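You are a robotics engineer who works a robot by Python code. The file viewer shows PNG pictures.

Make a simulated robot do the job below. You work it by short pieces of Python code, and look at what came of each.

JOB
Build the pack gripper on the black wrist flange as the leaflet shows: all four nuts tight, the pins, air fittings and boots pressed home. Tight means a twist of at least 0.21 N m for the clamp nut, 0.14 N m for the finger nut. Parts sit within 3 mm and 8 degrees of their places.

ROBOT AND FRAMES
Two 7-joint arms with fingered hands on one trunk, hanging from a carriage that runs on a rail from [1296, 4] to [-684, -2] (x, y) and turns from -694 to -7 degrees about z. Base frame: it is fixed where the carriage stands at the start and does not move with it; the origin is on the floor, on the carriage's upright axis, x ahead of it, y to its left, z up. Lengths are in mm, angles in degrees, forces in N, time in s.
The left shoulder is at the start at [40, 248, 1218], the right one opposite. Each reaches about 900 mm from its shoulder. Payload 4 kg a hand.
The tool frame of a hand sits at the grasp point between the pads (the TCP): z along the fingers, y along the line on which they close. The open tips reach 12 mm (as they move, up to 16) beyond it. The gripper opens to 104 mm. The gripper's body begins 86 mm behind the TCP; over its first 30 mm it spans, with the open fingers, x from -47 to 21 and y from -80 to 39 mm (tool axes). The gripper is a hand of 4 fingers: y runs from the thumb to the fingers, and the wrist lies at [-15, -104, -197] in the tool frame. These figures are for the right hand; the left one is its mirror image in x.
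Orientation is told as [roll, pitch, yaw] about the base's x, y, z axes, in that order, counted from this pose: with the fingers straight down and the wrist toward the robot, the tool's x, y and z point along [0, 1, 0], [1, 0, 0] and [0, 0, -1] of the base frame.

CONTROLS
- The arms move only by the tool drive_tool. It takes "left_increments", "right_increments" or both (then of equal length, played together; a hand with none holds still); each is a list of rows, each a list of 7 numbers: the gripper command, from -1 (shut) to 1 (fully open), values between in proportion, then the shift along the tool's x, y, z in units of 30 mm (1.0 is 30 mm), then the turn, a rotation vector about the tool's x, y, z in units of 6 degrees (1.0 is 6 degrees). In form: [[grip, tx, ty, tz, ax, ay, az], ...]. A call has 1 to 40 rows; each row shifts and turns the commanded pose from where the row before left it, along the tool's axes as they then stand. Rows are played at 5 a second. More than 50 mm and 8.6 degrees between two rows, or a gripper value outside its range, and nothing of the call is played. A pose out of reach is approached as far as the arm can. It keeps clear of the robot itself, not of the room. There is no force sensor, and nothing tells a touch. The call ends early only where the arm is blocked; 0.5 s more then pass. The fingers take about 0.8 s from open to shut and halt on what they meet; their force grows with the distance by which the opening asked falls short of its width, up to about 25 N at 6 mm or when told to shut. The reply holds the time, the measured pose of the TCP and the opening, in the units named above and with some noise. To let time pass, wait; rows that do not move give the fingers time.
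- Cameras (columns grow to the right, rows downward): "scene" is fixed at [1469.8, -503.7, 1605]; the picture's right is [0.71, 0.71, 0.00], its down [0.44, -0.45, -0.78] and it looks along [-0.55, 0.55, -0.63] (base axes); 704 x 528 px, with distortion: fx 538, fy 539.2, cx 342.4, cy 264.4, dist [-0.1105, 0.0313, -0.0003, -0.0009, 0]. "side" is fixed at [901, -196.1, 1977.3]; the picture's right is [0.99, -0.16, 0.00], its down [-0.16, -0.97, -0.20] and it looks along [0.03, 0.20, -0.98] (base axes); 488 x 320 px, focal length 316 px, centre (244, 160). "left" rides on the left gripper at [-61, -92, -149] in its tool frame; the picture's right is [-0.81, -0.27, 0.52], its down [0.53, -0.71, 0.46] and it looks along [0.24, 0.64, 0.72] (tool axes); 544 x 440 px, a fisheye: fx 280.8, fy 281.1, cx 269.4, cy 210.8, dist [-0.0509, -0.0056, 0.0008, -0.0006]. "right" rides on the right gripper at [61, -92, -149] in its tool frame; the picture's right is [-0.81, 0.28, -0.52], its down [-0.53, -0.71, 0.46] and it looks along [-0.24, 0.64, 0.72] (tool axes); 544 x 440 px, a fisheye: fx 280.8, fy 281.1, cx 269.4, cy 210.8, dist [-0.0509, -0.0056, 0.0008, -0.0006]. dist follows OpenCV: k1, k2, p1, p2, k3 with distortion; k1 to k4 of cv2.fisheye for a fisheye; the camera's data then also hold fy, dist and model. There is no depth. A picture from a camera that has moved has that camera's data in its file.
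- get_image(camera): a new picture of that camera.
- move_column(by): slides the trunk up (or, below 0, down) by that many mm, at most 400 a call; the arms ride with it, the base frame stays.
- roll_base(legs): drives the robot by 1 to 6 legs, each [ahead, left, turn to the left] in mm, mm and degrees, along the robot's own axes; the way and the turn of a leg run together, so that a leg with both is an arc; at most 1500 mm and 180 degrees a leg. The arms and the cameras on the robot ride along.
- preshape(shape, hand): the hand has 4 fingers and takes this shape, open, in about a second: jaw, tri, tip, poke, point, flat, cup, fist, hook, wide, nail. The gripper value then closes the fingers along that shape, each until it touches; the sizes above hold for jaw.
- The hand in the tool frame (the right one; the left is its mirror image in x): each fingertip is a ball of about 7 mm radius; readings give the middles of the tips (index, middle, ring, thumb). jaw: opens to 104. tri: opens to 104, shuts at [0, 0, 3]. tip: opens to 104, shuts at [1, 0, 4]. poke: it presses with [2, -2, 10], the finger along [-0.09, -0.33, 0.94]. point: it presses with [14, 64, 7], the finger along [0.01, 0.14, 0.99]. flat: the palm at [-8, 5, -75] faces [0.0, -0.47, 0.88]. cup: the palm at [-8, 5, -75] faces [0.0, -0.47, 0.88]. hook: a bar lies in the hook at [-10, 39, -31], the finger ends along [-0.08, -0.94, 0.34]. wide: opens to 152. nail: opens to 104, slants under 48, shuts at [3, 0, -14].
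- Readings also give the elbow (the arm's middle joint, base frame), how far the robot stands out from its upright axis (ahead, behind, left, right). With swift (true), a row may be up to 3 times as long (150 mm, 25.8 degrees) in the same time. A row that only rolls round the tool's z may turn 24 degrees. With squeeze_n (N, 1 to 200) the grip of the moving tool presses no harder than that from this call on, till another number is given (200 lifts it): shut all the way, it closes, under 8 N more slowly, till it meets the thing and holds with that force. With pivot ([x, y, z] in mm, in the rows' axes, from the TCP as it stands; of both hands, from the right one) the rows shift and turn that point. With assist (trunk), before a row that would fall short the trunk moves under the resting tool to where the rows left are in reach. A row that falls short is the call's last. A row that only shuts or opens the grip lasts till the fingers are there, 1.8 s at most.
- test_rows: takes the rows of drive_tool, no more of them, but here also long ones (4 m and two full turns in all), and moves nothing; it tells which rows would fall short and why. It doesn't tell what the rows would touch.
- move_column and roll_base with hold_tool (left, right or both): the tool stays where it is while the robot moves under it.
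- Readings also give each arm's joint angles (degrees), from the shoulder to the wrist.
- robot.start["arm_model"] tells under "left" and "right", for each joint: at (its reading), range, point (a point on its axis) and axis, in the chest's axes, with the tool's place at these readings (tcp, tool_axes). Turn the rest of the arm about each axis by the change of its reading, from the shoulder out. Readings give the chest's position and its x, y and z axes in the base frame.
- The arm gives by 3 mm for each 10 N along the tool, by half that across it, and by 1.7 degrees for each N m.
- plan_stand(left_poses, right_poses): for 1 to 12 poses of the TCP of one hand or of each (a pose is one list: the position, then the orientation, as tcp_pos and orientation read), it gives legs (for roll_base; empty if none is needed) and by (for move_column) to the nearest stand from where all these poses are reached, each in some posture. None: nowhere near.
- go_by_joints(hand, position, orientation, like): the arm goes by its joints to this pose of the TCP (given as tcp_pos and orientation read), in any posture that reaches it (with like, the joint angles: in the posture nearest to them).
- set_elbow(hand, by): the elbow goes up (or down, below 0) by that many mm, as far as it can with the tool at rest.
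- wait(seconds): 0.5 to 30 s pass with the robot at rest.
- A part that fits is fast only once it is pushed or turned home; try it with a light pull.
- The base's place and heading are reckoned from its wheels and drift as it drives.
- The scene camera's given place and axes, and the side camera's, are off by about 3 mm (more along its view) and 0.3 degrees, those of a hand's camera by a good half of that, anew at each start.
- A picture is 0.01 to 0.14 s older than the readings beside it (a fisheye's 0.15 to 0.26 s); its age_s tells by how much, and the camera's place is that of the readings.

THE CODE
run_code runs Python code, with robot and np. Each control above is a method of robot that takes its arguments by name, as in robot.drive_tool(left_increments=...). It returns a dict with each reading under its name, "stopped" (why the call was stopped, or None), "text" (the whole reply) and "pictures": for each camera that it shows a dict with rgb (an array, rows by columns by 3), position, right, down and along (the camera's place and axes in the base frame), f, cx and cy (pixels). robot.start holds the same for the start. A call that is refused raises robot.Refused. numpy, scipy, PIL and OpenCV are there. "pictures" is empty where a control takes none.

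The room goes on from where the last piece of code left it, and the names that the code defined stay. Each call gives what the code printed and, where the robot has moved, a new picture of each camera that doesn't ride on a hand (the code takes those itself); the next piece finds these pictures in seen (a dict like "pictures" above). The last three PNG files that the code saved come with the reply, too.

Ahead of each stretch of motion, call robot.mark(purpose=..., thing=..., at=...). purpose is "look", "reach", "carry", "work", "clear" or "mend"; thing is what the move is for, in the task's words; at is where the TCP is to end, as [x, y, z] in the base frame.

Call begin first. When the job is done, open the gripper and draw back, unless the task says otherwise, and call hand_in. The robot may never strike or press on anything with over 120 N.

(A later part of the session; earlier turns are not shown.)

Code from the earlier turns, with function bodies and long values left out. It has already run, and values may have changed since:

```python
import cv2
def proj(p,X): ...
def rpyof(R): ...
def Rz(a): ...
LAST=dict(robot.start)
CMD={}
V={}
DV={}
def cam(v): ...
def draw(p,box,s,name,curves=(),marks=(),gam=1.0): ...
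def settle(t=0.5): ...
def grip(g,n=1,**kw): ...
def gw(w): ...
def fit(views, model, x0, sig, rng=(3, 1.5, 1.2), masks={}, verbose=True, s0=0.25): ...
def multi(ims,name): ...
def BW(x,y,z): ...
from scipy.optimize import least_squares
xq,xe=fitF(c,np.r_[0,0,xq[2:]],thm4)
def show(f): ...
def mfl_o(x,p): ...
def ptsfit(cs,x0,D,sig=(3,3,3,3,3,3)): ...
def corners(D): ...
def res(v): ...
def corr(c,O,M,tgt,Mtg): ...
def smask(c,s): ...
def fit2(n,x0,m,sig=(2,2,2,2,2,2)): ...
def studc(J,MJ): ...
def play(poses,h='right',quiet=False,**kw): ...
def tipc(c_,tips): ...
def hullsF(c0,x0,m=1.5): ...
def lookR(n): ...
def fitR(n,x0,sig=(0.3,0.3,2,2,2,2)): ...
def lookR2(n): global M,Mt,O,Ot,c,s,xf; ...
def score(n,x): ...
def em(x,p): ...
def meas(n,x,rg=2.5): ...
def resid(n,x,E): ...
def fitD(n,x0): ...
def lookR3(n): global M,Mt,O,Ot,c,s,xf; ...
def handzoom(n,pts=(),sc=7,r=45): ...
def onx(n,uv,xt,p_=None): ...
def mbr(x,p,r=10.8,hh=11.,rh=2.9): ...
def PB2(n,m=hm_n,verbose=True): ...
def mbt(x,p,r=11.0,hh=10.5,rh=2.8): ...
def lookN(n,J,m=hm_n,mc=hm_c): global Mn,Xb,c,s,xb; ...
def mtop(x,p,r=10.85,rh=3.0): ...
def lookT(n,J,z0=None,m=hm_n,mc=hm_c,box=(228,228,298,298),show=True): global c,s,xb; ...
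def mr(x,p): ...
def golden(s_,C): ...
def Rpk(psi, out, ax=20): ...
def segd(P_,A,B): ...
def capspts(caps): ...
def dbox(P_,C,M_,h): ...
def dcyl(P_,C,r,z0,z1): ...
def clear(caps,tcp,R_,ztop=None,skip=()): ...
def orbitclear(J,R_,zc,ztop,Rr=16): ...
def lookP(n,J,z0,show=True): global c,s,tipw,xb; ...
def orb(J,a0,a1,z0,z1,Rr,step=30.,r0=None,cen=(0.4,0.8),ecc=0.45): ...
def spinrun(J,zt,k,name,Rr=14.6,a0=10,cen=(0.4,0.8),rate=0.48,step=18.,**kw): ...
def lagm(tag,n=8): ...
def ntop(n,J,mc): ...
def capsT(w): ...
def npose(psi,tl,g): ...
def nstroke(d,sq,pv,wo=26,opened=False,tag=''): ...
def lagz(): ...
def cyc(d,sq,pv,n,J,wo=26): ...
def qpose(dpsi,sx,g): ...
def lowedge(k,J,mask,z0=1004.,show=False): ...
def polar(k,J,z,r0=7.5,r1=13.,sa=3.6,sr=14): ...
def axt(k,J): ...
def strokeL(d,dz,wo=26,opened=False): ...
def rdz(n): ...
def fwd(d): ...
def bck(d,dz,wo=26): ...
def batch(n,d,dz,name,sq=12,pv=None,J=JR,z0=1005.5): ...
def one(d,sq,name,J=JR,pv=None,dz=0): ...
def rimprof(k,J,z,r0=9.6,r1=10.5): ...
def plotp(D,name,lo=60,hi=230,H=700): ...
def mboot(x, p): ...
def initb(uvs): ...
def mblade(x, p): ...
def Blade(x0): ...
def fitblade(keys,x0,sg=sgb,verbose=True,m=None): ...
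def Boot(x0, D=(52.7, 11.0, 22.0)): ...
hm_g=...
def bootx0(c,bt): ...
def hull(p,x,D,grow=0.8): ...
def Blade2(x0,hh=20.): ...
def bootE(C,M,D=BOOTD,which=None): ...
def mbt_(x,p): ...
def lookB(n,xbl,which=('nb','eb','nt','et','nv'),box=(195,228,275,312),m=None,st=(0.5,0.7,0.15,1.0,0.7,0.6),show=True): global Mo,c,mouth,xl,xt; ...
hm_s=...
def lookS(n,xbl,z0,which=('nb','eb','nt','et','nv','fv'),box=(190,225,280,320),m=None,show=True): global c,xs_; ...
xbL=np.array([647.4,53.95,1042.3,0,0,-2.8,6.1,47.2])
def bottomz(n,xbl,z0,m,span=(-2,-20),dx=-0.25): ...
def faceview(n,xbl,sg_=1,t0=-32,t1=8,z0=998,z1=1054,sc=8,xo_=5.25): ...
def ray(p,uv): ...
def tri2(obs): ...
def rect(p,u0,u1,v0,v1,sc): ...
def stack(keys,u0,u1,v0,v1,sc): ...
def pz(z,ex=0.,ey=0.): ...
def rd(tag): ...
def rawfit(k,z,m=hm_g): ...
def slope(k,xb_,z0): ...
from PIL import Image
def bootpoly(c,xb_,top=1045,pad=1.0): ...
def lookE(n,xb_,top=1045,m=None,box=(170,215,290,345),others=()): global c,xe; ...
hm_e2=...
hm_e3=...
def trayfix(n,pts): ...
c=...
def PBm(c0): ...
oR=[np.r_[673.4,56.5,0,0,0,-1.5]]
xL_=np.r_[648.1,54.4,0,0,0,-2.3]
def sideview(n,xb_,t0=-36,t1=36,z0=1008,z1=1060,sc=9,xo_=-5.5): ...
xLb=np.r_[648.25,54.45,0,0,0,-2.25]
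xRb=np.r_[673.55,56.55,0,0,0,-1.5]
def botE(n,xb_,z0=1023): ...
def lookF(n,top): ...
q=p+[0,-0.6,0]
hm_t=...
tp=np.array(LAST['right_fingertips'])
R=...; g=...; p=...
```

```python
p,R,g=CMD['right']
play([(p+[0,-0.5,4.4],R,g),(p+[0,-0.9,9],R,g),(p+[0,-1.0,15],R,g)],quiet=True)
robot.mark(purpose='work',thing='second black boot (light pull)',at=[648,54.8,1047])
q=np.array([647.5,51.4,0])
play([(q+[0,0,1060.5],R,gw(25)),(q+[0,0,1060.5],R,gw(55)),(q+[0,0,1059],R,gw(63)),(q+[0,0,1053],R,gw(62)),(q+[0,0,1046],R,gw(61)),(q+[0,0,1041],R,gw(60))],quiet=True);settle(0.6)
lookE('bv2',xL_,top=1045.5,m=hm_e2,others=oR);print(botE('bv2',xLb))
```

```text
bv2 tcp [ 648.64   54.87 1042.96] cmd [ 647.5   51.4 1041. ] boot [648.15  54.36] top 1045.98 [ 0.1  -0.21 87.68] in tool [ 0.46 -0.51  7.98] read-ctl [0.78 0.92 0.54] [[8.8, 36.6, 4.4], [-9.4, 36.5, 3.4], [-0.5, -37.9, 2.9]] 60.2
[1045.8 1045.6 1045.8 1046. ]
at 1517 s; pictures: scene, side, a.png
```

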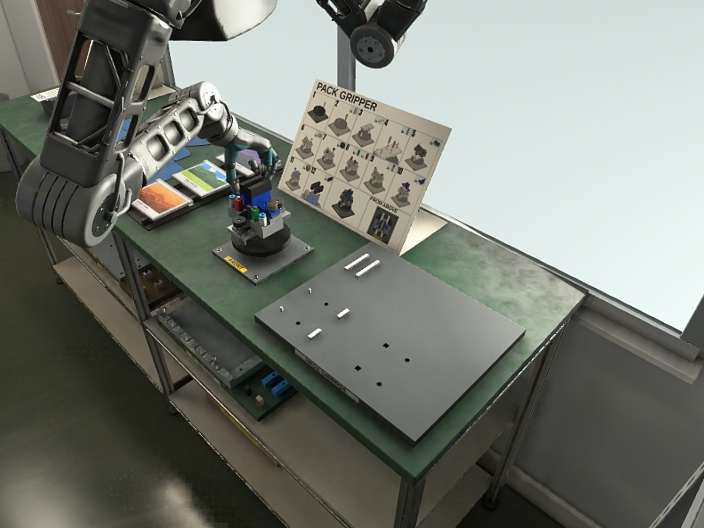

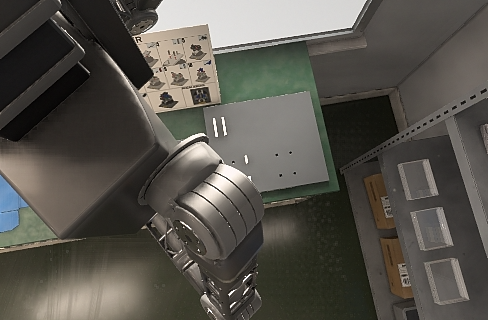

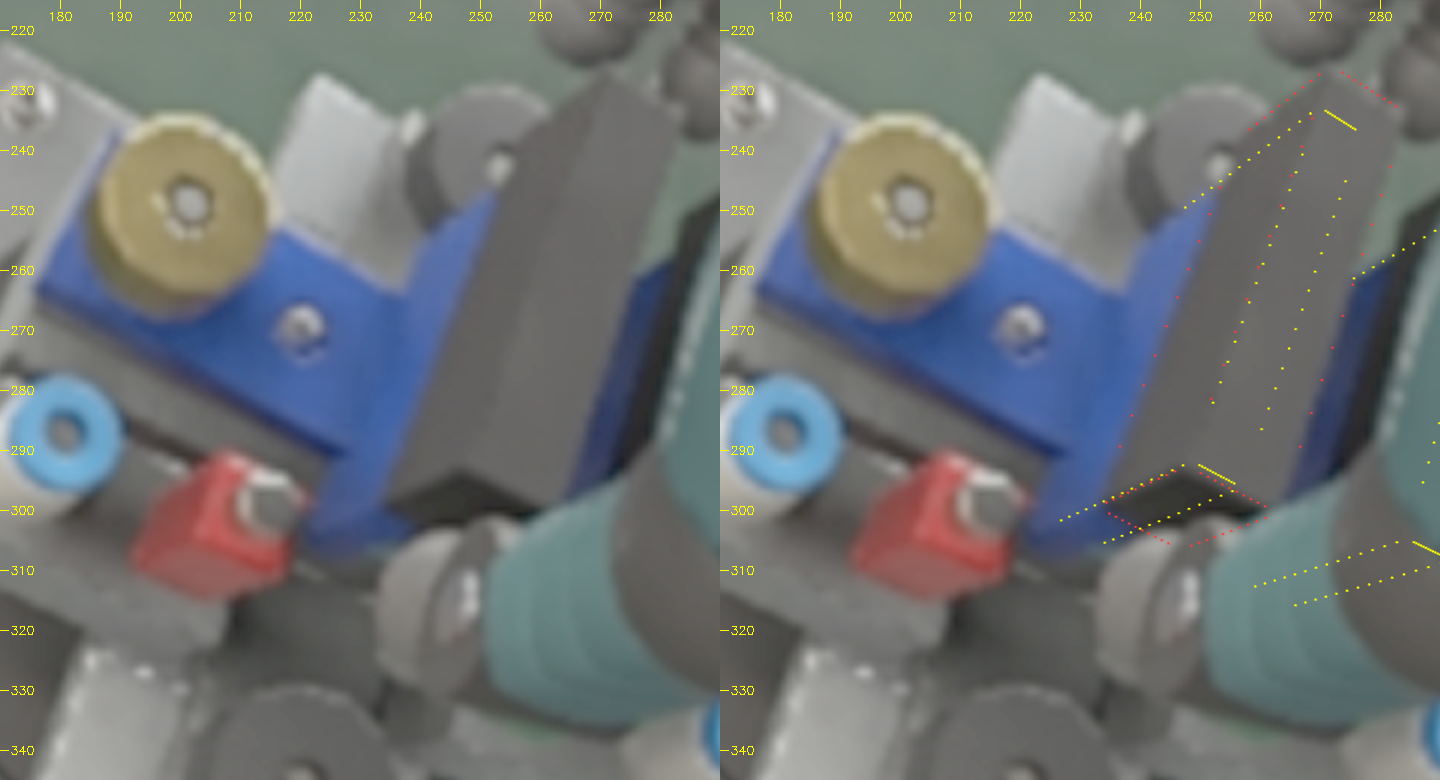

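```python
grip(gw(48),1,squeeze_n=1.5);settle(0.6)
lookE('bv3',xL_,top=1045.5,m=hm_e3,others=oR);print(botE('bv3',xLb))
p,R,g=CMD['right']
play([(p+[0,0,2],R,g),(p+[0,0,4],R,g)],quiet=True);settle(0.6)
lookE('bv4',xL_,top=1047.5,m=hm_e3,others=oR);print(botE('bv4',xLb,1025))
Image.fromarray(np.concatenate([sideview(n,xLb) for n in ('bv3','bv4')],1)).save('b.png')
```

```text
bv3 tcp [ 648.62   55.07 1042.83] cmd [ 647.5   51.4 1041. ] boot [648.21  54.48] top 1045.64 [-0.03 -0.16 87.82] in tool [ 0.38 -0.59  8.19] read-ctl [0.4  1.82 0.4 ] [[8.9, 33.8, 3.4], [-8.5, 32.7, 4.7], [0.2, -33.0, 3.1]] 50.9
[1045.6 1045.3 1045.6 1045.7]
bv4 tcp [ 647.92   54.79 1046.39] cmd [ 647.5   51.4 1045. ] boot [647.96  54.68] top 1047.34 [-0.08 -0.75 88.05] in tool [-0.03 -0.07 10.05] read-ctl [ 0.79  2.01 -0.53] [[8.9, 33.8, 3.4], [-8.5, 32.7, 4.7], [0.2, -33.0, 3.1]] 50.3
[1047.2 1047.1 1046.8 1047.1]
at 1520 s; pictures: scene, side, a.png, b.png
```

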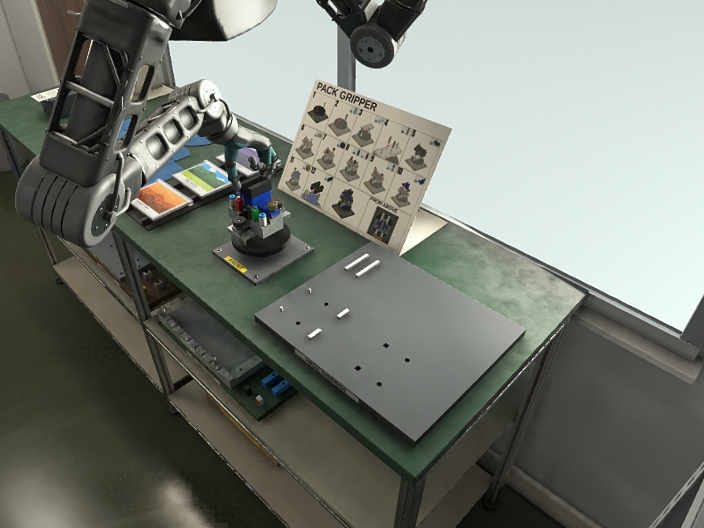

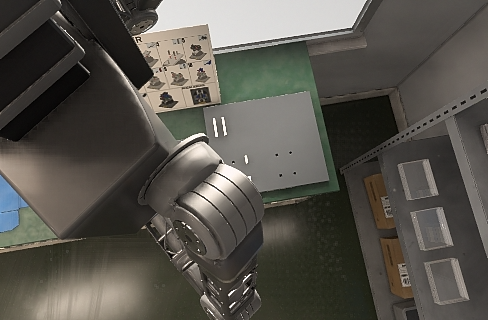

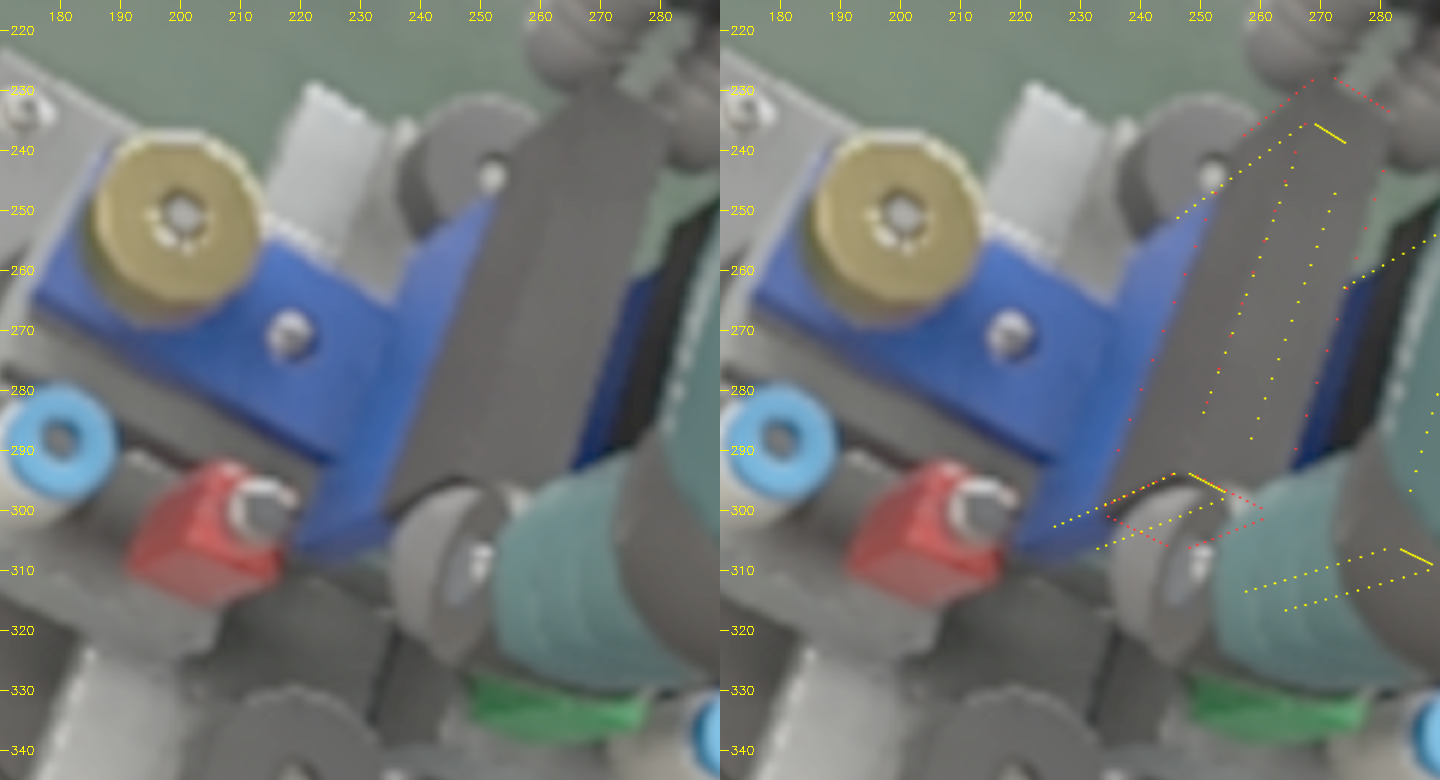

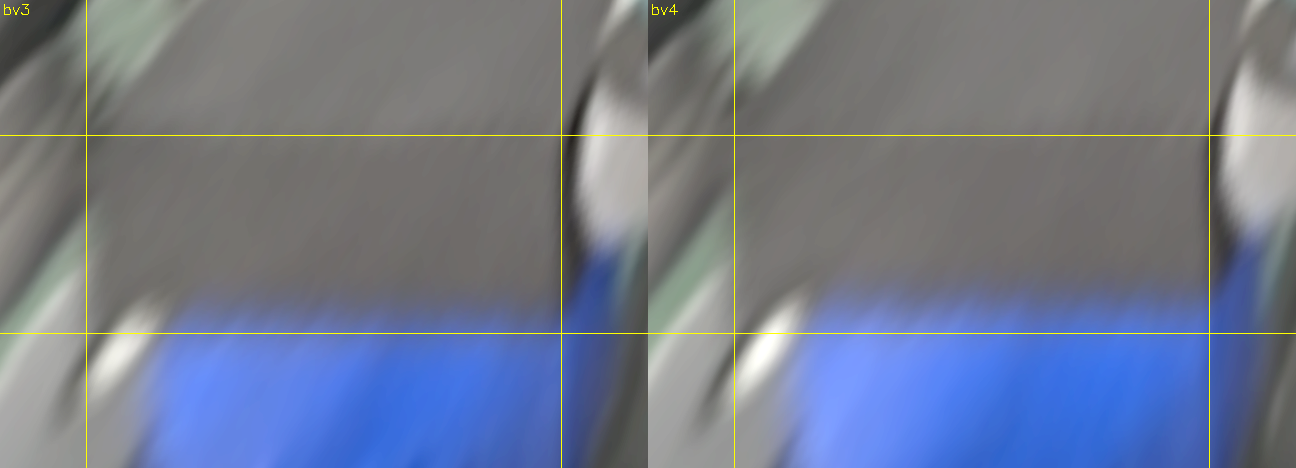

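```python
def edgeZ(n,xb_,xo,z0,spans,fn,rg=5):
    cc=cam(n);M=Rz(xb_[5]);out=[]
    for sp in spans:
        z=z0
        for it in range(5):
            P_=np.array([np.r_[xb_[:2],z]+M@[xo,t,0] for t in np.linspace(sp[0],sp[1],20)]);U=proj(cc,P_);dn=proj(cc,P_-[0,0,1])-U
            ts=np.linspace(-rg,rg,101);im=cc['rgb'].astype(np.float32);f=fn(im);pts=U[:,None]+ts[None,:,None]*dn[:,None]
            pm=cv2.remap(f,pts[...,0].astype(np.float32),pts[...,1].astype(np.float32),cv2.INTER_LINEAR).mean(0)
            if pm[-8:].mean()<pm[:8].mean(): pm=-pm
            z-=np.interp((pm[:8].mean()+pm[-8:].mean())/2,np.maximum.accumulate(pm),ts)
        out.append(z)
    return np.round(out,1)
lum=lambda im:im[...,0]+im[...,1]
br_=lambda im:im[...,2]-im[...,0]
for n in ('bt7','bt8','bt9','bu0','bu1','bu2','bu3','bu4','bv2','bv3','bv4'):
    z0={'bu1':1049.5,'bu4':1049}.get(n,1046)
    cc=cam(n)
    print(n,'tcp z %.1f'%cc['tcp'][2],'bottom',botE(n,xLb,z0-22),'far top',edgeZ(n,xLb,5.5,z0,((-16,-8),(-8,0)),lum,rg=3.5),'blade foot edge',)
for n in ('bv3','bv4'):
    c=cam(n);x0=np.r_[648.2,54.45,1034.7,0,0,87.8]
    print(n,fit([c],Boot(x0),x0,[0.6,0.6,3,1,2,1],rng=(3,1.5,1.0),masks={0:[hm_e3]}))
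multi([draw(cam(n),(215,222,290,315),9,'a.png',[],gam=0.5) for n in ('bv3','bv4')],'a.png')
```

```text
bt7 tcp z 1040.5 bottom [1045.8 1045.8 1045.9 1045.8] far top [1045.7 1045.7] blade foot edge
bt8 tcp z 1040.7 bottom [1045.9 1045.8 1045.9 1046.1] far top [1045.7 1045.8] blade foot edge
bt9 tcp z 1040.5 bottom [1045.7 1045.8 1045.8 1045.8] far top [1045.7 1045.7] blade foot edge
bu0 tcp z 1045.1 bottom [1046.8 1047.1 1047.5 1047.7] far top [1047.1 1047.5] blade foot edge
bu1 tcp z 1047.4 bottom [1049.2 1049.4 1049.7 1050.3] far top [1049.9 1050.1] blade foot edge
bu2 tcp z 1043.2 bottom [1045.9 1046.3 1046.6 1047.2] far top [1046.1 1046.6] blade foot edge
bu3 tcp z 1043.0 bottom [1045.5 1045.7 1046.1 1046.5] far top [1045.4 1045.7] blade foot edge
bu4 tcp z 1046.6 bottom [1050.1 1050.  1050.2 1050.2] far top [1049.6 1049.5] blade foot edge
bv2 tcp z 1043.0 bottom [1045.8 1045.6 1045.8 1046. ] far top [1045.6 1045.8] blade foot edge
bv3 tcp z 1042.8 bottom [1045.6 1045.4 1045.6 1045.7] far top [1045.3 1045.6] blade foot edge
bv4 tcp z 1046.4 bottom [1047.2 1047.  1046.8 1047.1] far top [1046.4 1046.5] blade foot edge
fit [ 648.22   54.51 1034.6    -0.02   -0.27   87.85] sd [0.35 0.46 0.92 0.88 0.6  0.39] n [7, 10, 7, 0, 0, 0, 2, 1, 0] med|r| [0.44, 0.08, 0.06, None, None, None, 0.04, 0.02, None]
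bv3 [ 648.22   54.51 1034.6    -0.02   -0.27   87.85]
fit [ 647.9    54.73 1036.49    0.02   -1.32   88.03] sd [0.35 0.47 0.92 0.9  0.55 0.39] n [6, 10, 7, 0, 0, 0, 3, 1, 0] med|r| [0.26, 0.06, 0.19, None, None, None, 0.02, 0.12, None]
bv4 [ 647.9    54.73 1036.49    0.02   -1.32   88.03]
at 1520 s; pictures: a.png
```

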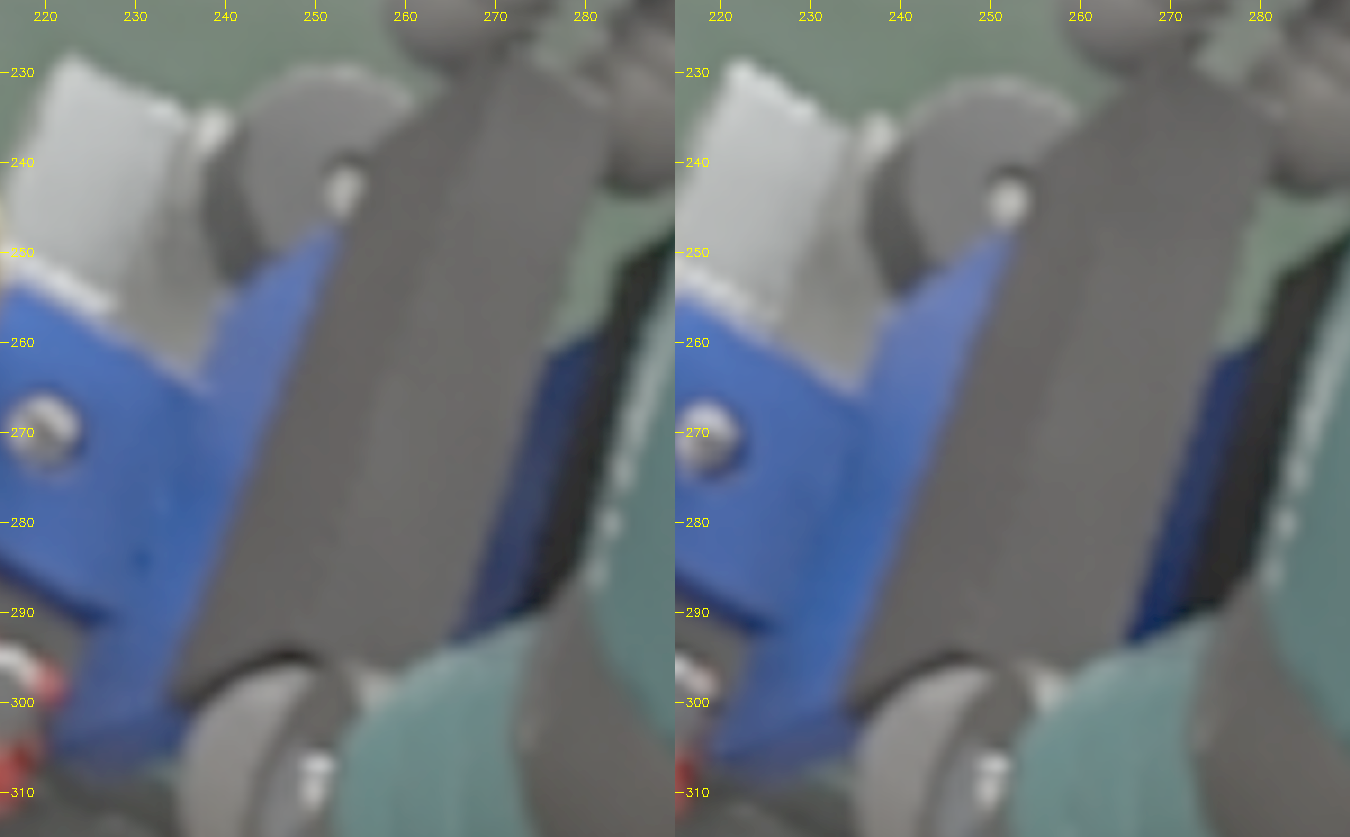

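```python
def footE(n):
    # top edge of the left finger's foot (static), and the right boot's near lower edge
    return edgeZ(n,xRb,-5.5,1024,((-20,-12),(-12,-4)),br_,rg=3)
def reg(n0,n1,pts,r=7):
    c0,c1=cam(n0),cam(n1);out=[]
    for X in pts:
        g=np.stack(np.meshgrid(np.arange(-r,r+.01,0.35),np.arange(-r,r+.01,0.35)),-1);XX=np.concatenate([g+X[:2],np.full(g.shape[:2]+(1,),X[2])],-1)
        def smp(cc,d):
            u=proj(cc,(XX+np.r_[d,0]).reshape(-1,3)).astype(np.float32).reshape(*g.shape);a=cv2.remap(cv2.GaussianBlur(cc['rgb'].astype(np.float32),(0,0),0.6),np.ascontiguousarray(u[...,0]),np.ascontiguousarray(u[...,1]),cv2.INTER_CUBIC);a=a-a.mean((0,1));return a/a.std()
        a=smp(c0,np.zeros(2));s=least_squares(lambda d:(smp(c1,d)-a).ravel(),np.zeros(2),diff_step=None,x_scale=1,jac=lambda d:np.stack([((smp(c1,d+e)-smp(c1,d-e))/0.4).ravel() for e in np.eye(2)*0.2],1));out.append(np.round(s.x,2).tolist())
    return out
pts=[np.array([610.9,54.9,1015.3]),np.r_[BW(-27,-27.8,0)[:2],1010.4],np.r_[BW(-51.1,-27.8,0)[:2],1002.5]]
for a,b in (('bv3','bv4'),('bt9','bu0'),('bu3','bu4'),('br0','br1'),('br1','br3')):
    print(a,b,reg(a,b,[pts[0]],12),reg(a,b,pts[1:],5))
for n in ('bt7','bt9','bu0','bu3','bu4','bv2','bv3','bv4'): print(n,footE(n))
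```

```text
bv3 bv4 [[-0.21, -0.12]] [[-0.14, -0.13], [-0.24, -0.06]]
bt9 bu0 [[-0.15, -0.1]] [[-0.33, -0.18], [-0.06, -0.01]]
bu3 bu4 [[0.09, 0.24]] [[0.08, 0.2], [0.11, 0.13]]
br0 br1 [[0.0, 0.21]] [[0.03, 0.14], [0.12, 0.23]]
br1 br3 [[-0.35, -0.04]] [[-0.19, -0.05], [-0.26, -0.25]]
bt7 [1023.8 1023.7]
bt9 [1024.9 1024.3]
bu0 [1029.4 1024.1]
bu3 [1026.2 1024. ]
bu4 [1029.8 1024.5]
bv2 [1027.6 1024.3]
bv3 [1027.6 1024.7]
bv4 [1029.8 1023.4]
at 1520 s; pictures: none, as the robot has not moved
```

```python
for k in ['c%d'%i for i in list(range(8,28))+list(range(32,44))]:
    cc=cam(k);tp=np.array(V[k]['tips']);sep=tp[:2,1].mean()-tp[3,1]
    m=hm_s if sep<12 else hm_g
    best_=None
    z0=1023.0
    if sep>12 and sep<27: z0=max(1023,cc['tcp'][2]-20.5)
    try: b=bottomz(k,xbL,z0,m);b=bottomz(k,xbL,b-22,m);s_=[bottomz(k,xbL,b-22,m,span=sp) for sp in ((-2,-8),(-14,-20))]
    except Exception as e: b=None;s_=None
    print(k,'tcp',np.round(cc['tcp'],1),'cmd',np.round(V[k]['cmd'][0],1),'sep %.1f'%sep,'top',b,np.round(s_,1))
```

```text
c8 tcp [ 644.4   53.3 1047.2] cmd [ 646.    52.1 1046. ] sep 18.9 top 1050.04 [1049.7 1050.4]
c9 tcp [ 644.9   53.8 1043.9] cmd [ 646.1   52.1 1042. ] sep 21.2 top 1046.56 [1046.3 1046.8]
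c10 tcp [ 646.4   53.7 1061.3] cmd [ 647.1   52.5 1060.5] sep 5.1 top 1046.27 [1046.  1046.6]
c11 tcp [ 644.7   53.  1054.8] cmd [ 647.1   52.5 1050.5] sep 4.1 top 1045.61 [1045.5 1045.8]
c12 tcp [ 643.3   52.4 1054.1] cmd [ 647.1   52.5 1045. ] sep 6.7 top 1045.34 [1045.1 1045.6]
c13 tcp [ 645.1   53.4 1043.8] cmd [ 646.6   52.5 1042.2] sep 31.8 top 1045.28 [1045.1 1045.5]
c14 tcp [ 646.4   53.3 1043.2] cmd [ 646.6   52.5 1042.2] sep 23.1 top 1044.77 [1044.7 1045. ]
c15 tcp [ 645.4   53.9 1046.6] cmd [ 646.6   52.5 1046.2] sep 23.4 top 1047.8 [1047.9 1047.8]
c16 tcp [ 645.4   53.8 1070.9] cmd [ 646.6   52.5 1070.7] sep 22.3 top 1072.43 [1072.6 1072.2]
c17 tcp [ 645.2   53.5 1061.2] cmd [ 646.3   52.4 1059.7] sep 21.4 top 1063.42 [1063.5 1063.3]
c18 tcp [ 645.1   54.  1054.6] cmd [ 646.6   52.7 1053.7] sep 20.6 top 1057.52 [1057.4 1057.4]
c19 tcp [ 645.9   53.6 1044.1] cmd [ 647.1   52.4 1043.2] sep 21.1 top 1045.31 [1045.4 1045.2]
c20 tcp [ 646.6   53.9 1060.1] cmd [ 647.6   52.6 1059.5] sep 6.3 top 1045.53 [1045.3 1045.8]
c21 tcp [ 645.7   54.2 1054.9] cmd [ 648.5   53.  1050.5] sep 5.5 top 1045.12 [1045.3 1045.1]
c22 tcp [ 644.6   54.5 1054.5] cmd [ 649.4   53.3 1046. ] sep 6.4 top 1045.2 [1045.2 1045.2]
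c23 tcp [ 644.3   54.6 1054.6] cmd [ 650.2   53.6 1042. ] sep 6.0 top 1045.19 [1045.  1045.4]
c24 tcp [ 645.7   53.9 1043.8] cmd [ 647.3   52.5 1042.3] sep 30.9 top 1044.39 [1044.5 1044.4]
c25 tcp [ 646.5   54.  1043.5] cmd [ 647.3   52.5 1042.3] sep 24.2 top 1044.21 [1044.3 1044.3]
c26 tcp [ 646.5   53.5 1046.3] cmd [ 647.3   52.5 1045.5] sep 23.6 top 1046.09 [1046.2 1046.1]
c27 tcp [ 646.2   53.5 1048.8] cmd [ 647.3   52.5 1048.7] sep 23.5 top 1049.49 [1049.4 1049.5]
c32 tcp [ 645.8   53.3 1049.7] cmd [ 647.    51.9 1048.1] sep 20.5 top 1049.29 [1049.1 1049.5]
c33 tcp [ 645.8   53.2 1049.7] cmd [ 647.    51.9 1048.1] sep 31.2 top 1045.43 [1045.5 1045.6]
c34 tcp [ 647.    53.6 1061. ] cmd [ 647.9   52.6 1060. ] sep 5.8 top 1044.99 [1045.1 1045. ]
c35 tcp [ 644.9   53.8 1054.4] cmd [ 647.2   52.4 1048. ] sep 5.9 top 1044.9 [1044.8 1045.2]
c36 tcp [ 643.3   53.8 1054.3] cmd [ 646.4   52.1 1044. ] sep 8.2 top 1044.96 [1045.1 1044.9]
c37 tcp [ 642.7   53.1 1053.2] cmd [ 644.8   51.8 1040.5] sep 4.2 top 1045.24 [1045.2 1045.1]
c38 tcp [ 643.3   55.3 1052.8] cmd [ 643.3   51.5 1037. ] sep 2.7 top 1045.68 [1045.5 1045.8]
c39 tcp [ 646.3   53.4 1045. ] cmd [ 647.6   52.6 1042.6] sep 29.9 top 1044.01 [1044.  1044.2]
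c40 tcp [ 646.7   53.4 1044.5] cmd [ 647.6   52.6 1042.6] sep 24.0 top 1043.22 [1043.  1043.3]
c41 tcp [ 646.3   53.7 1046.3] cmd [ 647.6   52.6 1045.6] sep 24.0 top 1045.51 [1045.6 1045.5]
c42 tcp [ 646.4   53.6 1046.3] cmd [ 647.6   52.6 1045.6] sep 24.0 top 1045.34 [1045.4 1045.2]
c43 tcp [ 646.2   53.7 1042.8] cmd [ 647.6   52.6 1039.6] sep 22.6 top 1043.81 [1043.8 1043.9]
at 1520 s; pictures: none, as the robot has not moved
```

```python
ims=[]
Xf=BW(-51.1,-27.8,0)
for k in ('v28','v29','v32','v34'):
    cc=cam(k);u=proj(cc,np.array([np.r_[Xf[:2],995]]))[0];bx=(int(u[0])-30,int(u[1])-30,int(u[0])+30,int(u[1])+30)
    th=np.linspace(0,2*np.pi,24)
    ring=lambda z,r:np.stack([Xf[0]+r*np.cos(th),Xf[1]+r*np.sin(th),0*th+z],1)
    ims.append(draw(cc,bx,6,'a.png',[ring(1002.5,7),(ring(985,7),(255,255,0))],gam=0.7));print(k,k in DV,cc['tcp'],rpyof(cc['R']))
multi(ims,'a.png')
ks=list(V.keys());print(ks[:330])
```

```text
v28 True [ 609.96   25.7  1000.14] [ -0.02  -0.53 134.8 ]
v29 True [ 610.89   27.76 1016.84] [  0.4  -0.4 134.8]
v32 True [ 610.59   26.75 1001.01] [  0.32  -0.53 134.82]
v34 True [ 610.36   27.07 1007.66] [  0.29  -0.57 134.82]
['R2', 'R3', 'S', 'D', 'R1', 'R4', 'g1', 'g2', 'h1', 'S2', 'h2', 'h3', 'h4', 'g3', 'h5', 'h6', 'h7', 'p1', 'p2', 'p3', 'p4', 'p5', 'p6', 'p7', 'p8', 'q0', 'q1', 'q2', 'q3', 'q4', 'q5', 'q6', 'q7', 'q8', 'q9', 'q10', 'q11', 'q12', 'q13', 'q14', 'q15', 'r1', 'r2', 'r3', 'r4', 'r5', 'r6', 'r7', 'r8', 'r8b', 'r9', 'r10', 'r11', 'r12', 'k1', 'k2', 'k3', 'k4', 'k5', 'k6', 'k7', 'k8', 'k9', 'k10', 'k11', 'b1', 'b2', 'b3', 'b4', 'b5', 'b6', 'b7', 'b8', 'w1', 'w2', 'w3', 'w4', 'w5', 'w6', 'w7', 'w8', 'w9', 'w10', 'w11', 'w12', 'w13', 'w14', 'w15', 'w16', 'w17', 'w18', 'n1', 'n2', 'n3', 'n4', 'n5', 'n6', 'n7', 'n8', 'n9', 'n10', 'n11', 'n12',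 'n13', 'n14', 'n15', 'n16', 'n17', 'n18', 'n19', 'n20', 'n21', 'n22', 'n23', 'n24', 'n25', 'n26', 'n27', 'n28', 'n29', 'n30', 'n31', 'n32', 'n33', 'm1', 'm2', 'm3', 'm4', 'm4b', 'm5', 'f0', 'f1', 'f2', 'f3', 'f4', 'f5', 'f6', 'f7', 'f8', 'f9', 'f10', 'g0', 'g4', 'g5', 'g6', 'g7', 'g8', 'h0', 'i0', 'i1', 'i2', 'i3', 'i4', 'i5', 'i6', 'j0', 'j1', 'j2', 'j3', 'j4', 'j5', 'j6', 'j7', 'j8', 'j9', 'j10', 's1', 's2', 's3', 's4', 's5', 's6', 's7', 's8', 's9', 's10', 's11', 's12', 't0', 't1', 't2', 't3', 't4', 'u0', 'u1', 'u2', 'u3', 'u4', 'u5', 'u6', 'u7', 'u8', 'u9', 'u10', 'u11', 'u12', 'u13', 'u14', 'u15', 'u16', 'u17', 'u18', 'u19', 'u20', 'u21', 'u22', 'u23', 'u24', 'u25', 'u26', 'u27', 'u28', 'v0', 'v1', 'v2', 'v3', 'v4', 'v5', 'v6', 'v7', 'v8', 'v9', 'v10', 'v11', 'v12', 'v13', 'v14', 'v15', 'v16', 'v17', 'v18', 'v19', 'v20', 'v21', 'v22', 'v23', 'v24', 'v25', 'v26', 'v27', 'v28', 'v29', 'v30', 'v31', 'v32', 'v33', 'v34', 'x1', 'x2', 'x3', 'x4', 'x5', 'x6', 'x7', 'x8', 'x9', 'x10', 'x11', 'x12', 'x13', 'x14', 'x15', 'y1', 'y2', 'y3', 'y4', 'y5', 'y6', 'y7', 'z0', 'z1', 'z2', 'z3', 'z4', 'z5', 'z6', 'z7', 'z8', 'z9', 'tmp', 'z10', 'z11', 'z12', 'z13', 'z14', 'z15', 'z16', 'z17', 'z18', 'z19', 'z20', 'z21', 'z22', 'z23', 'z24', 'z25', 'z26', 'z27', 'z28', 'z29', 'z30', 'a0', 'a1', 'a2', 'a3', 'a4', 'a5', 'a6', 'a7', 'a8', 'a9', 'a10', 'a11', 'a12', 'a13', 'a14', 'a15', 'a16', 'a17', 'a18', 'a19', 'a20', 'a21', 'a22', 'a23', 'a24', 'a25', 'a26', 'a27', 'a28']
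at 1520 s; pictures: a.png
```

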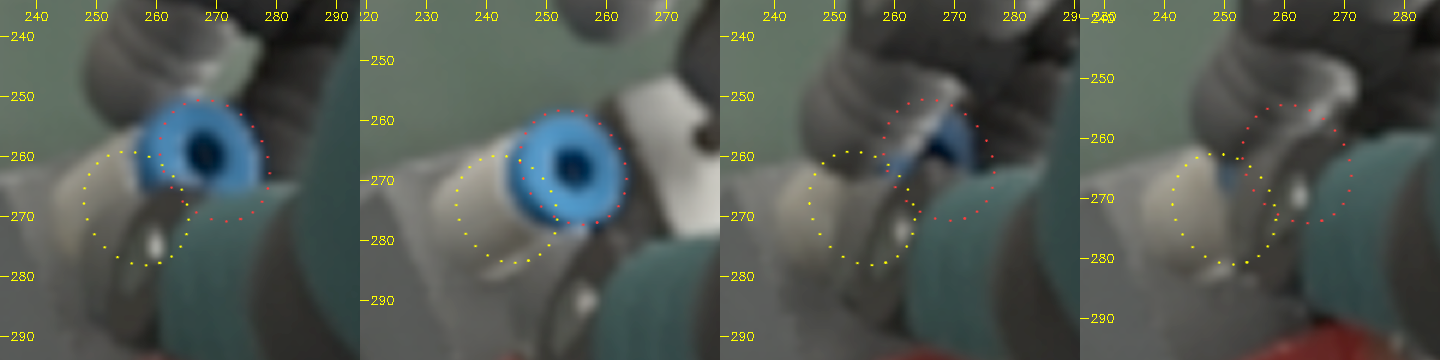

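```python
robot.mark(purpose='mend',thing='second black boot (lift clear)',at=[648,55,1075])
p,R,g=CMD['right']
play([(p+[-0.1,0,-1.5],R,gw(57)),(p+[-0.2,0,-4],R,gw(58))],quiet=True,squeeze_n=200);settle(0.5)
lookE('bv5',xL_,top=1045.5,m=hm_e2,others=oR);print(botE('bv5',xLb))
grip(gw(50.5),1,squeeze_n=1);settle(0.6)
lookE('bv6',xL_,top=1045.5,m=hm_e3,others=oR);print(botE('bv6',xLb))
p,R,g=CMD['right']
play([(p+[0,0,2],R,g),(p+[0,0,4],R,g)],quiet=True);settle(0.6)
lookE('bv7',xL_,top=1047.5,m=hm_e3,others=oR);print(botE('bv7',xLb,1025))
```

```text
bv5 tcp [ 647.73   54.44 1042.7 ] cmd [ 647.3   51.4 1041. ] boot [648.03  54.54] top 1046.60 [-0.   -0.01 87.8 ] in tool [-0.3   0.14  7.09] read-ctl [-0.41 -0.89  0.26] [[8.6, 36.7, 4.9], [-9.5, 36.0, 5.2], [0.2, -36.8, 3.1]] 59.0
[1046.2 1046.  1046.  1046.2]
bv6 tcp [ 647.85   54.71 1042.78] cmd [ 647.3   51.4 1041. ] boot [648.18  54.48] top 1046.12 [-0.33  0.09 88.04] in tool [-0.35 -0.19  7.66] read-ctl [-0.65 -0.92  0.52] [[9.5, 34.2, 3.8], [-8.7, 33.2, 4.1], [-0.4, -33.1, 2.9]] 51.8
[1046.  1045.9 1045.8 1046. ]
bv7 tcp [ 647.81   54.88 1046.3 ] cmd [ 647.3   51.4 1045. ] boot [648.14  54.55] top 1049.13 [-0.21  0.01 88.05] in tool [-0.34 -0.29  8.17] read-ctl [-0.13  0.61 -0.12] [[8.9, 32.8, 4.2], [-8.7, 33.2, 4.1], [-0.4, -33.1, 2.9]] 51.4
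[1048.9 1048.9 1048.9 1048.8]
at 1524 s; pictures: scene, side, a.png
```

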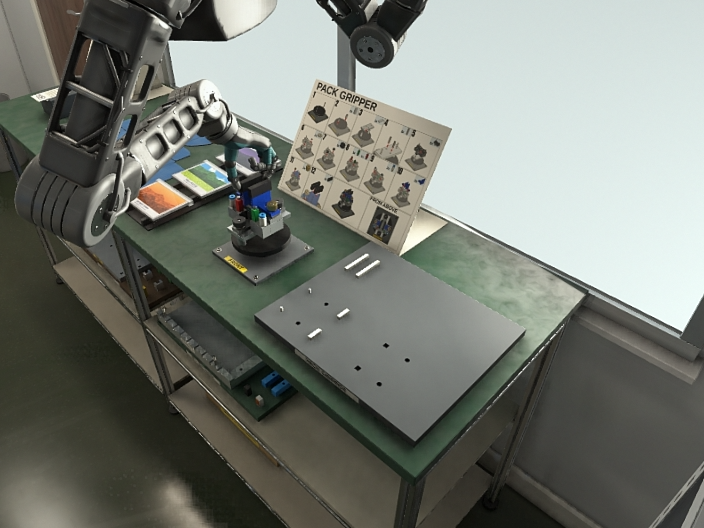

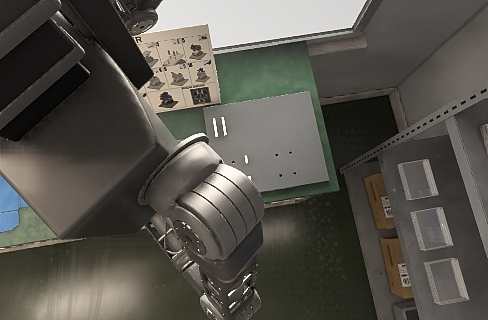

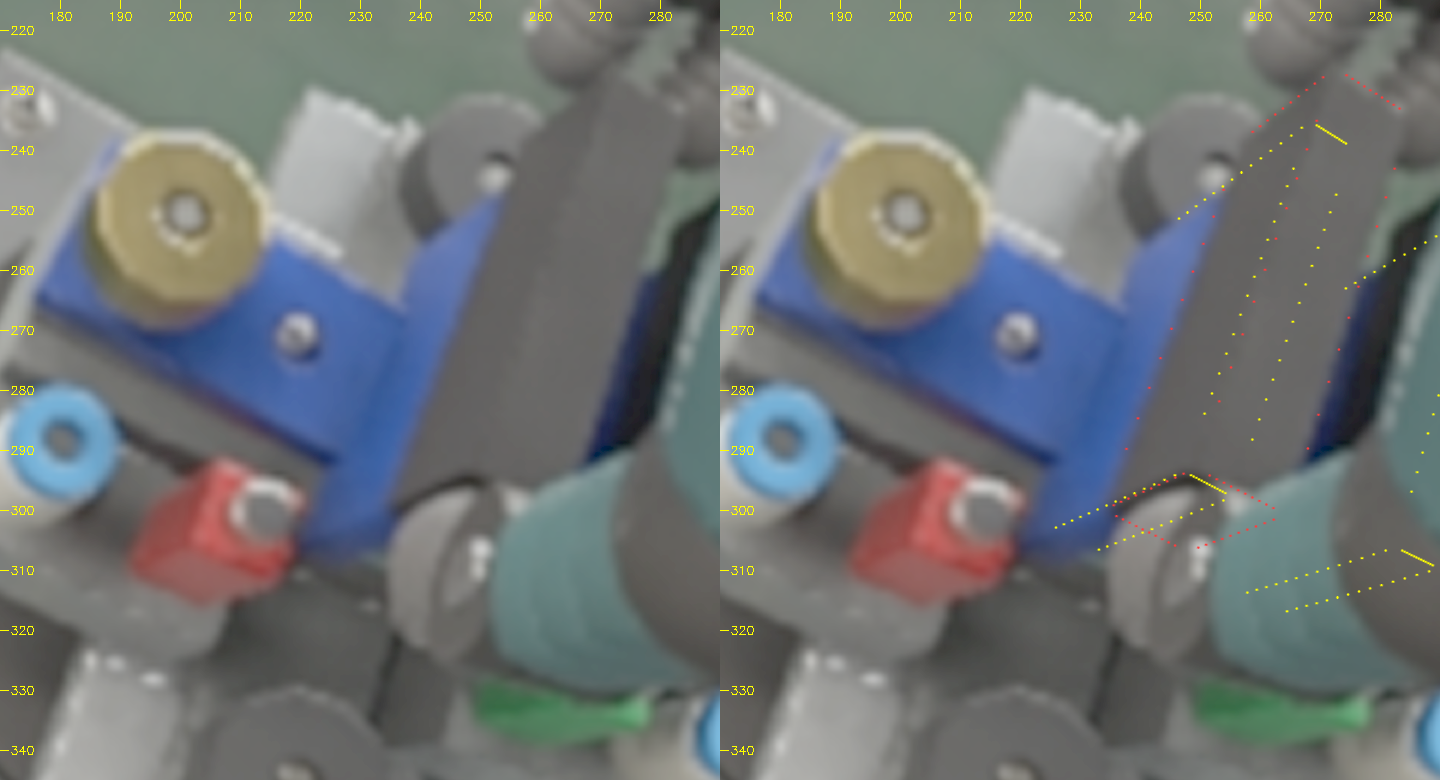

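```python
p,R,g=CMD['right'];g=gw(48)
play([(p+[0,0,z],R,g) for z in (2.5,7,13,20,25,28)],quiet=True,squeeze_n=1.5);settle(0.5)
lookF('bv8',1077.5)
robot.mark(purpose='carry',thing='second black boot',at=[648,54.8,1043])
p,R,g=CMD['right']
play([(p+[0,0,z],R,g) for z in (-3.5,-7.5,-10.5)],quiet=True);settle(0.7)
lookF('bv9',1067.2);print(botE('bv9',xLb,1045.5))
```

```text
bv8 tcp [ 648.47   54.52 1074.72] cmd [ 647.3   51.4 1073. ] boot [648.46  54.25] top 1077.71 [-0.28 -0.18 87.98] in tool [-0.01 -0.24  8.01] read-ctl [ 0.91 -0.18 -0.87] [[8.9, 32.8, 4.2], [-8.6, 31.5, 4.5], [-0.4, -33.1, 2.9]] 50.0
bv9 tcp [ 648.13   54.33 1064.23] cmd [ 647.3   51.4 1062.5] boot [648.23  54.26] top 1066.94 [-0.39  0.02 87.9 ] in tool [-0.11 -0.03  8.29] read-ctl [-0.29 -0.17 -0.22] [[8.9, 32.8, 4.2], [-8.6, 31.5, 4.5], [-0.4, -33.1, 2.9]] 50.0
[1066.9 1066.9 1066.9 1066.7]
at 1527 s; pictures: scene, side, a.png
```

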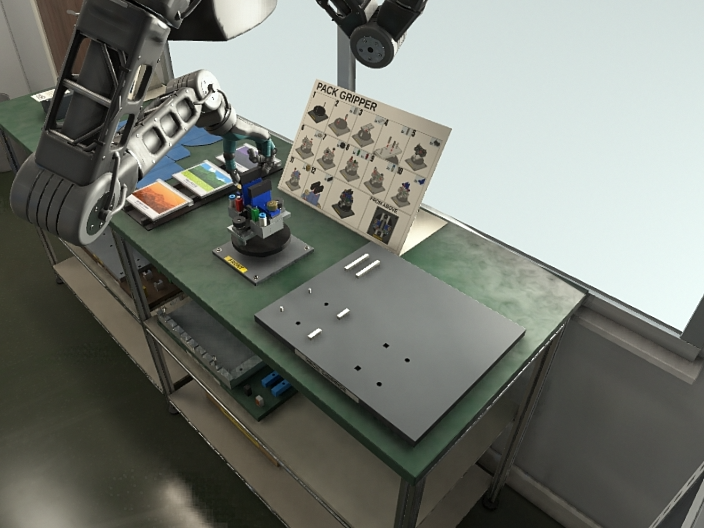

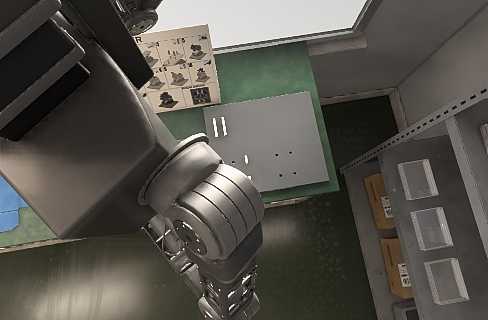

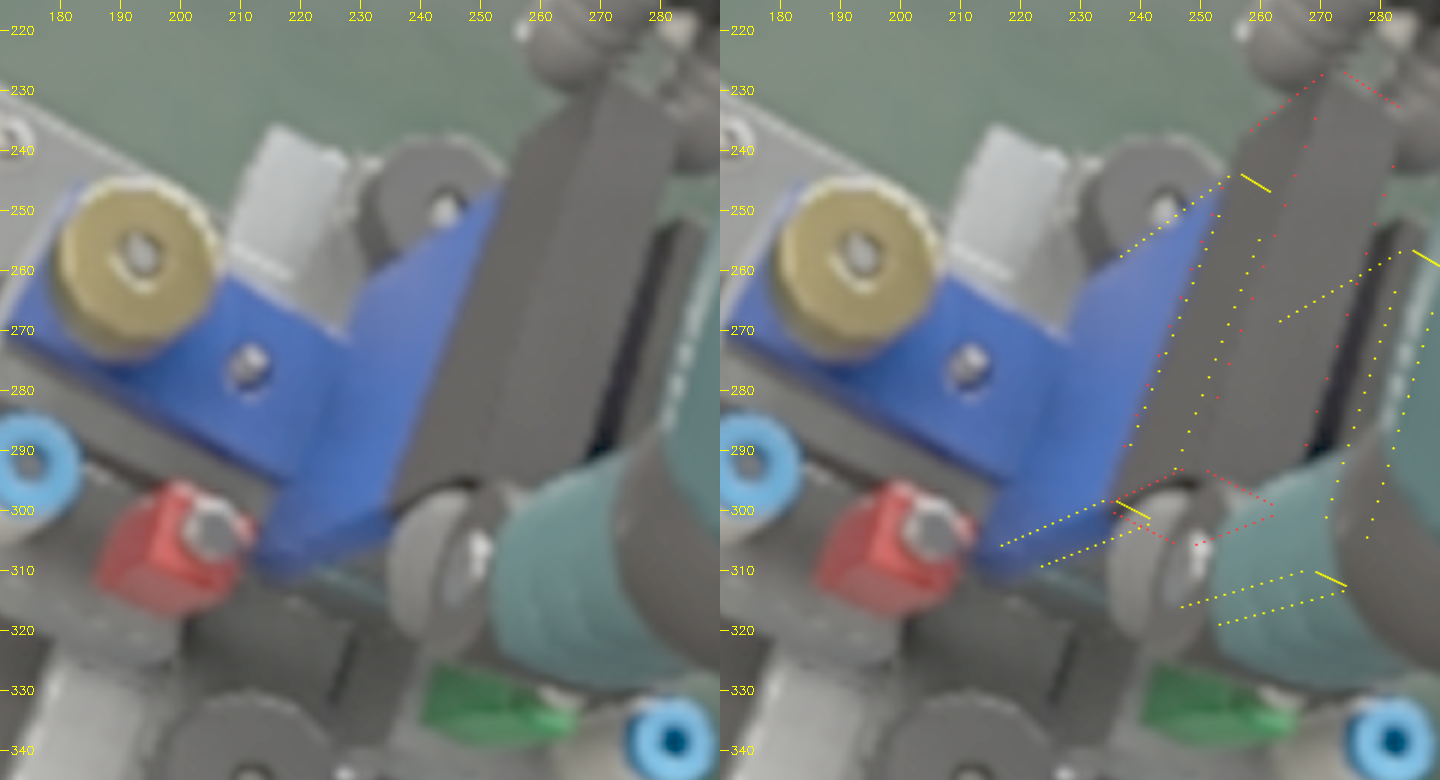

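```python
p,R,g=CMD['right']
play([(p+[0,0.15,z],R,g) for z in (-2.4,-5)],quiet=True);settle(0.6)
lookF('bw0',1062.3);b=botE('bw0',xLb,1040.3);print(b)
if b.mean()<1063.3:
    p,R,g=CMD['right']
    play([(p+[0,0,z],R,g) for z in (-3,-7,-11,-14,-16.8)],quiet=True);settle(0.6)
    lookF('bw1',1046);print(botE('bw1',xLb,1024))
```

```text
bw0 tcp [ 648.52   54.66 1059.03] cmd [ 647.3    51.55 1057.5 ] boot [648.25  54.43] top 1062.98 [-0.02 -0.05 87.93] in tool [ 0.26 -0.23  7.05] read-ctl [0.07 0.83 0.97] [[9.1, 31.3, 3.8], [-8.9, 30.8, 3.7], [0.1, -32.1, 3.2]] 48.1
[1063.2 1063.1 1063.2 1063.2]
bw1 tcp [ 648.25   54.99 1042.81] cmd [ 647.3    51.55 1040.7 ] boot [648.15  54.49] top 1047.37 [-0.09 -0.31 88.07] in tool [ 0.07 -0.5   6.44] read-ctl [-0.08  1.79 -0.4 ] [[9.1, 31.3, 3.8], [-8.9, 30.8, 3.7], [0.1, -32.1, 3.2]] 48.4
[1047.4 1047.2 1047.2 1047.2]
at 1531 s; pictures: scene, side, a.png
```

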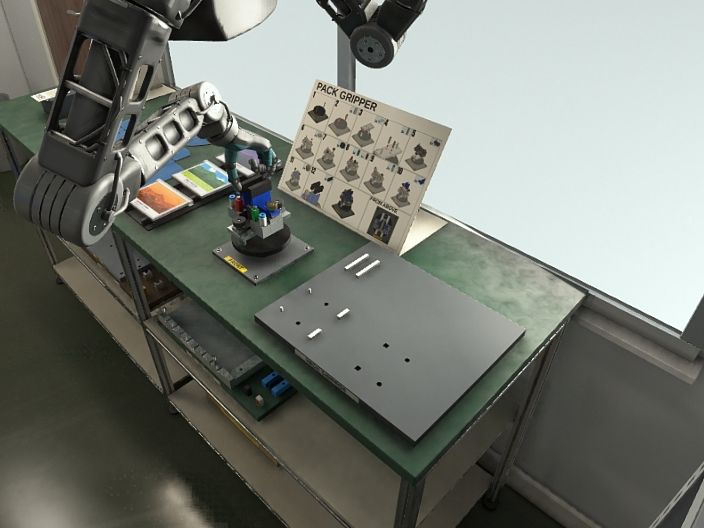

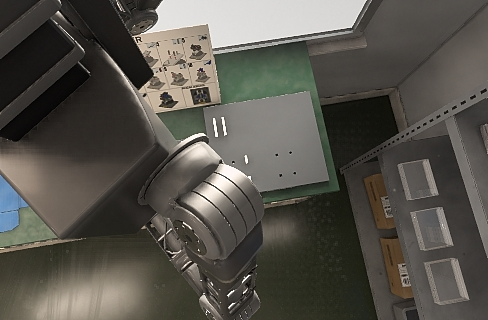

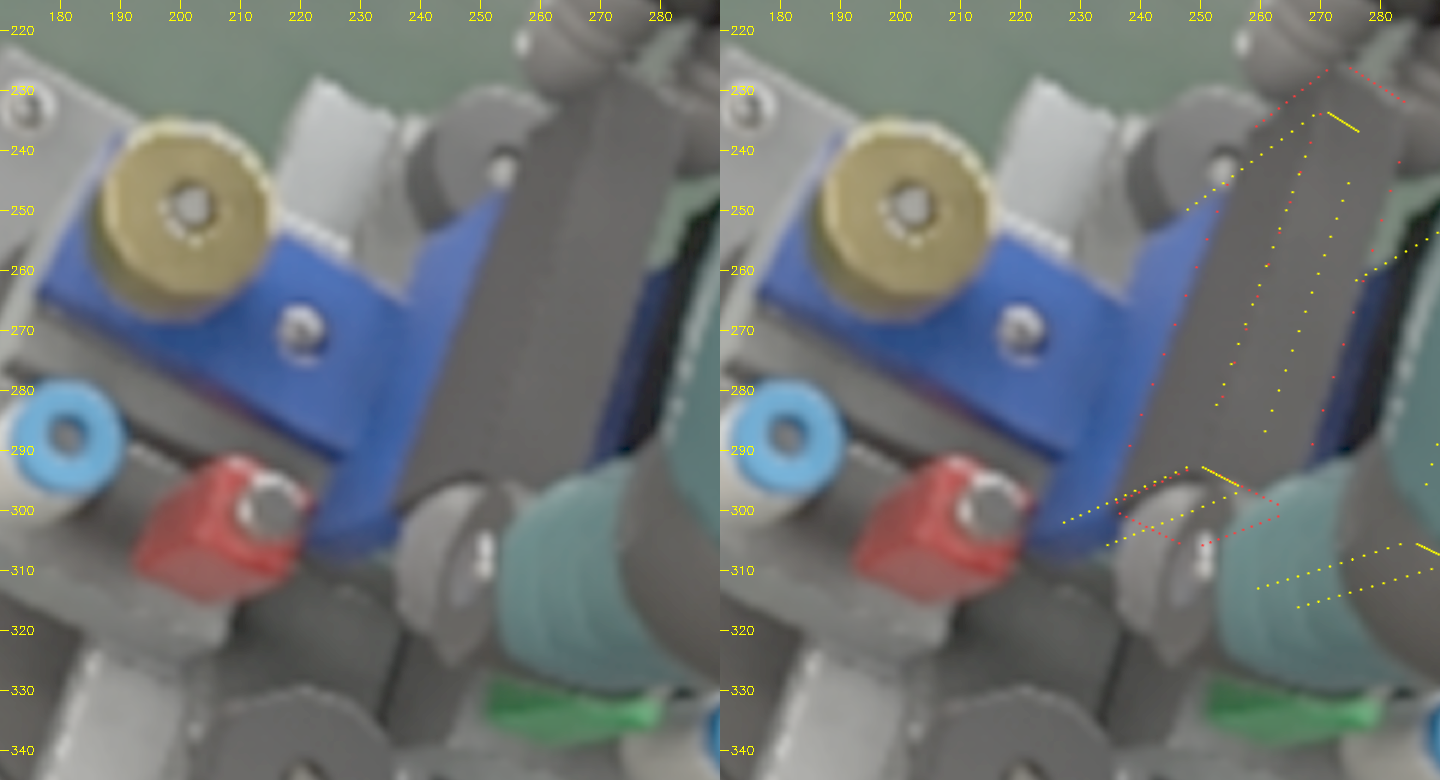

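```python
robot.mark(purpose='work',thing='second black boot',at=[648.2,54.4,1054])
p,R,g=CMD['right']
play([(p+[0,0,-1.0],R,gw(60)),(p+[0,0,-1.0],R,gw(60))],quiet=True,squeeze_n=200)
q=np.array([647.5,51.0,1041])
play([(q+[0,0,5],R,gw(61)),(q+[0,0,13],R,gw(61)),(q+[0,0,19],R,gw(56)),(q+[0,0,20],R,gw(25)),(q+[0,0,19],R,gw(4)),(q+[0,0,17.5],R,-1)],quiet=True,squeeze_n=12);grip(-1);settle(0.5)
lookE('bw2',xL_,top=1045.5,m=hm_t,others=oR);print(botE('bw2',xLb)[:2])
tp=np.array(LAST['right_fingertips'])
if tp[3,1]<0.5 and abs(xe[0]-c['tcp'][0])<1.2:
    p,R,g=CMD['right']
    play([(p+[0,0,-3.5],R,g),(p+[0.1,0.1,-7],R,g),(p+[0.25,0.5,-10.3],R,g),(p+[0.35,0.8,-13.3],R,g),(p+[0.45,1.1,-16.3],R,g)],quiet=True);settle(0.8)
    lookE('bw3',xL_,top=1045.5,m=hm_t,others=oR);print(botE('bw3',xLb)[:2])
```

```text
bw2 tcp [ 647.57   54.25 1060.3 ] cmd [ 647.5   51.  1058.5] boot [647.8   54.69] top 1046.65 [ 0.1  -0.23 87.6 ] in tool [-0.21  0.56 24.65] read-ctl [-0.81 -0.04  1.18] [[7.5, 3.1, 4.2], [-10.0, 1.3, 3.2], [-0.3, -2.3, 1.7]] 0.0
[1045.3 1045.2]
bw3 tcp [ 647.7    56.3  1055.58] cmd [ 647.95   52.1  1042.2 ] boot [648.    54.57] top 1046.11 [-0.4  -0.51 87.47] in tool [-0.6  -1.66 20.47] read-ctl [-1.39  0.85 11.88] [[7.5, 1.9, 4.1], [-10.0, 1.3, 3.2], [-0.8, -4.3, 2.0]] 0.0
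[1046.  1045.5]
at 1539 s; pictures: scene, side, a.png
```

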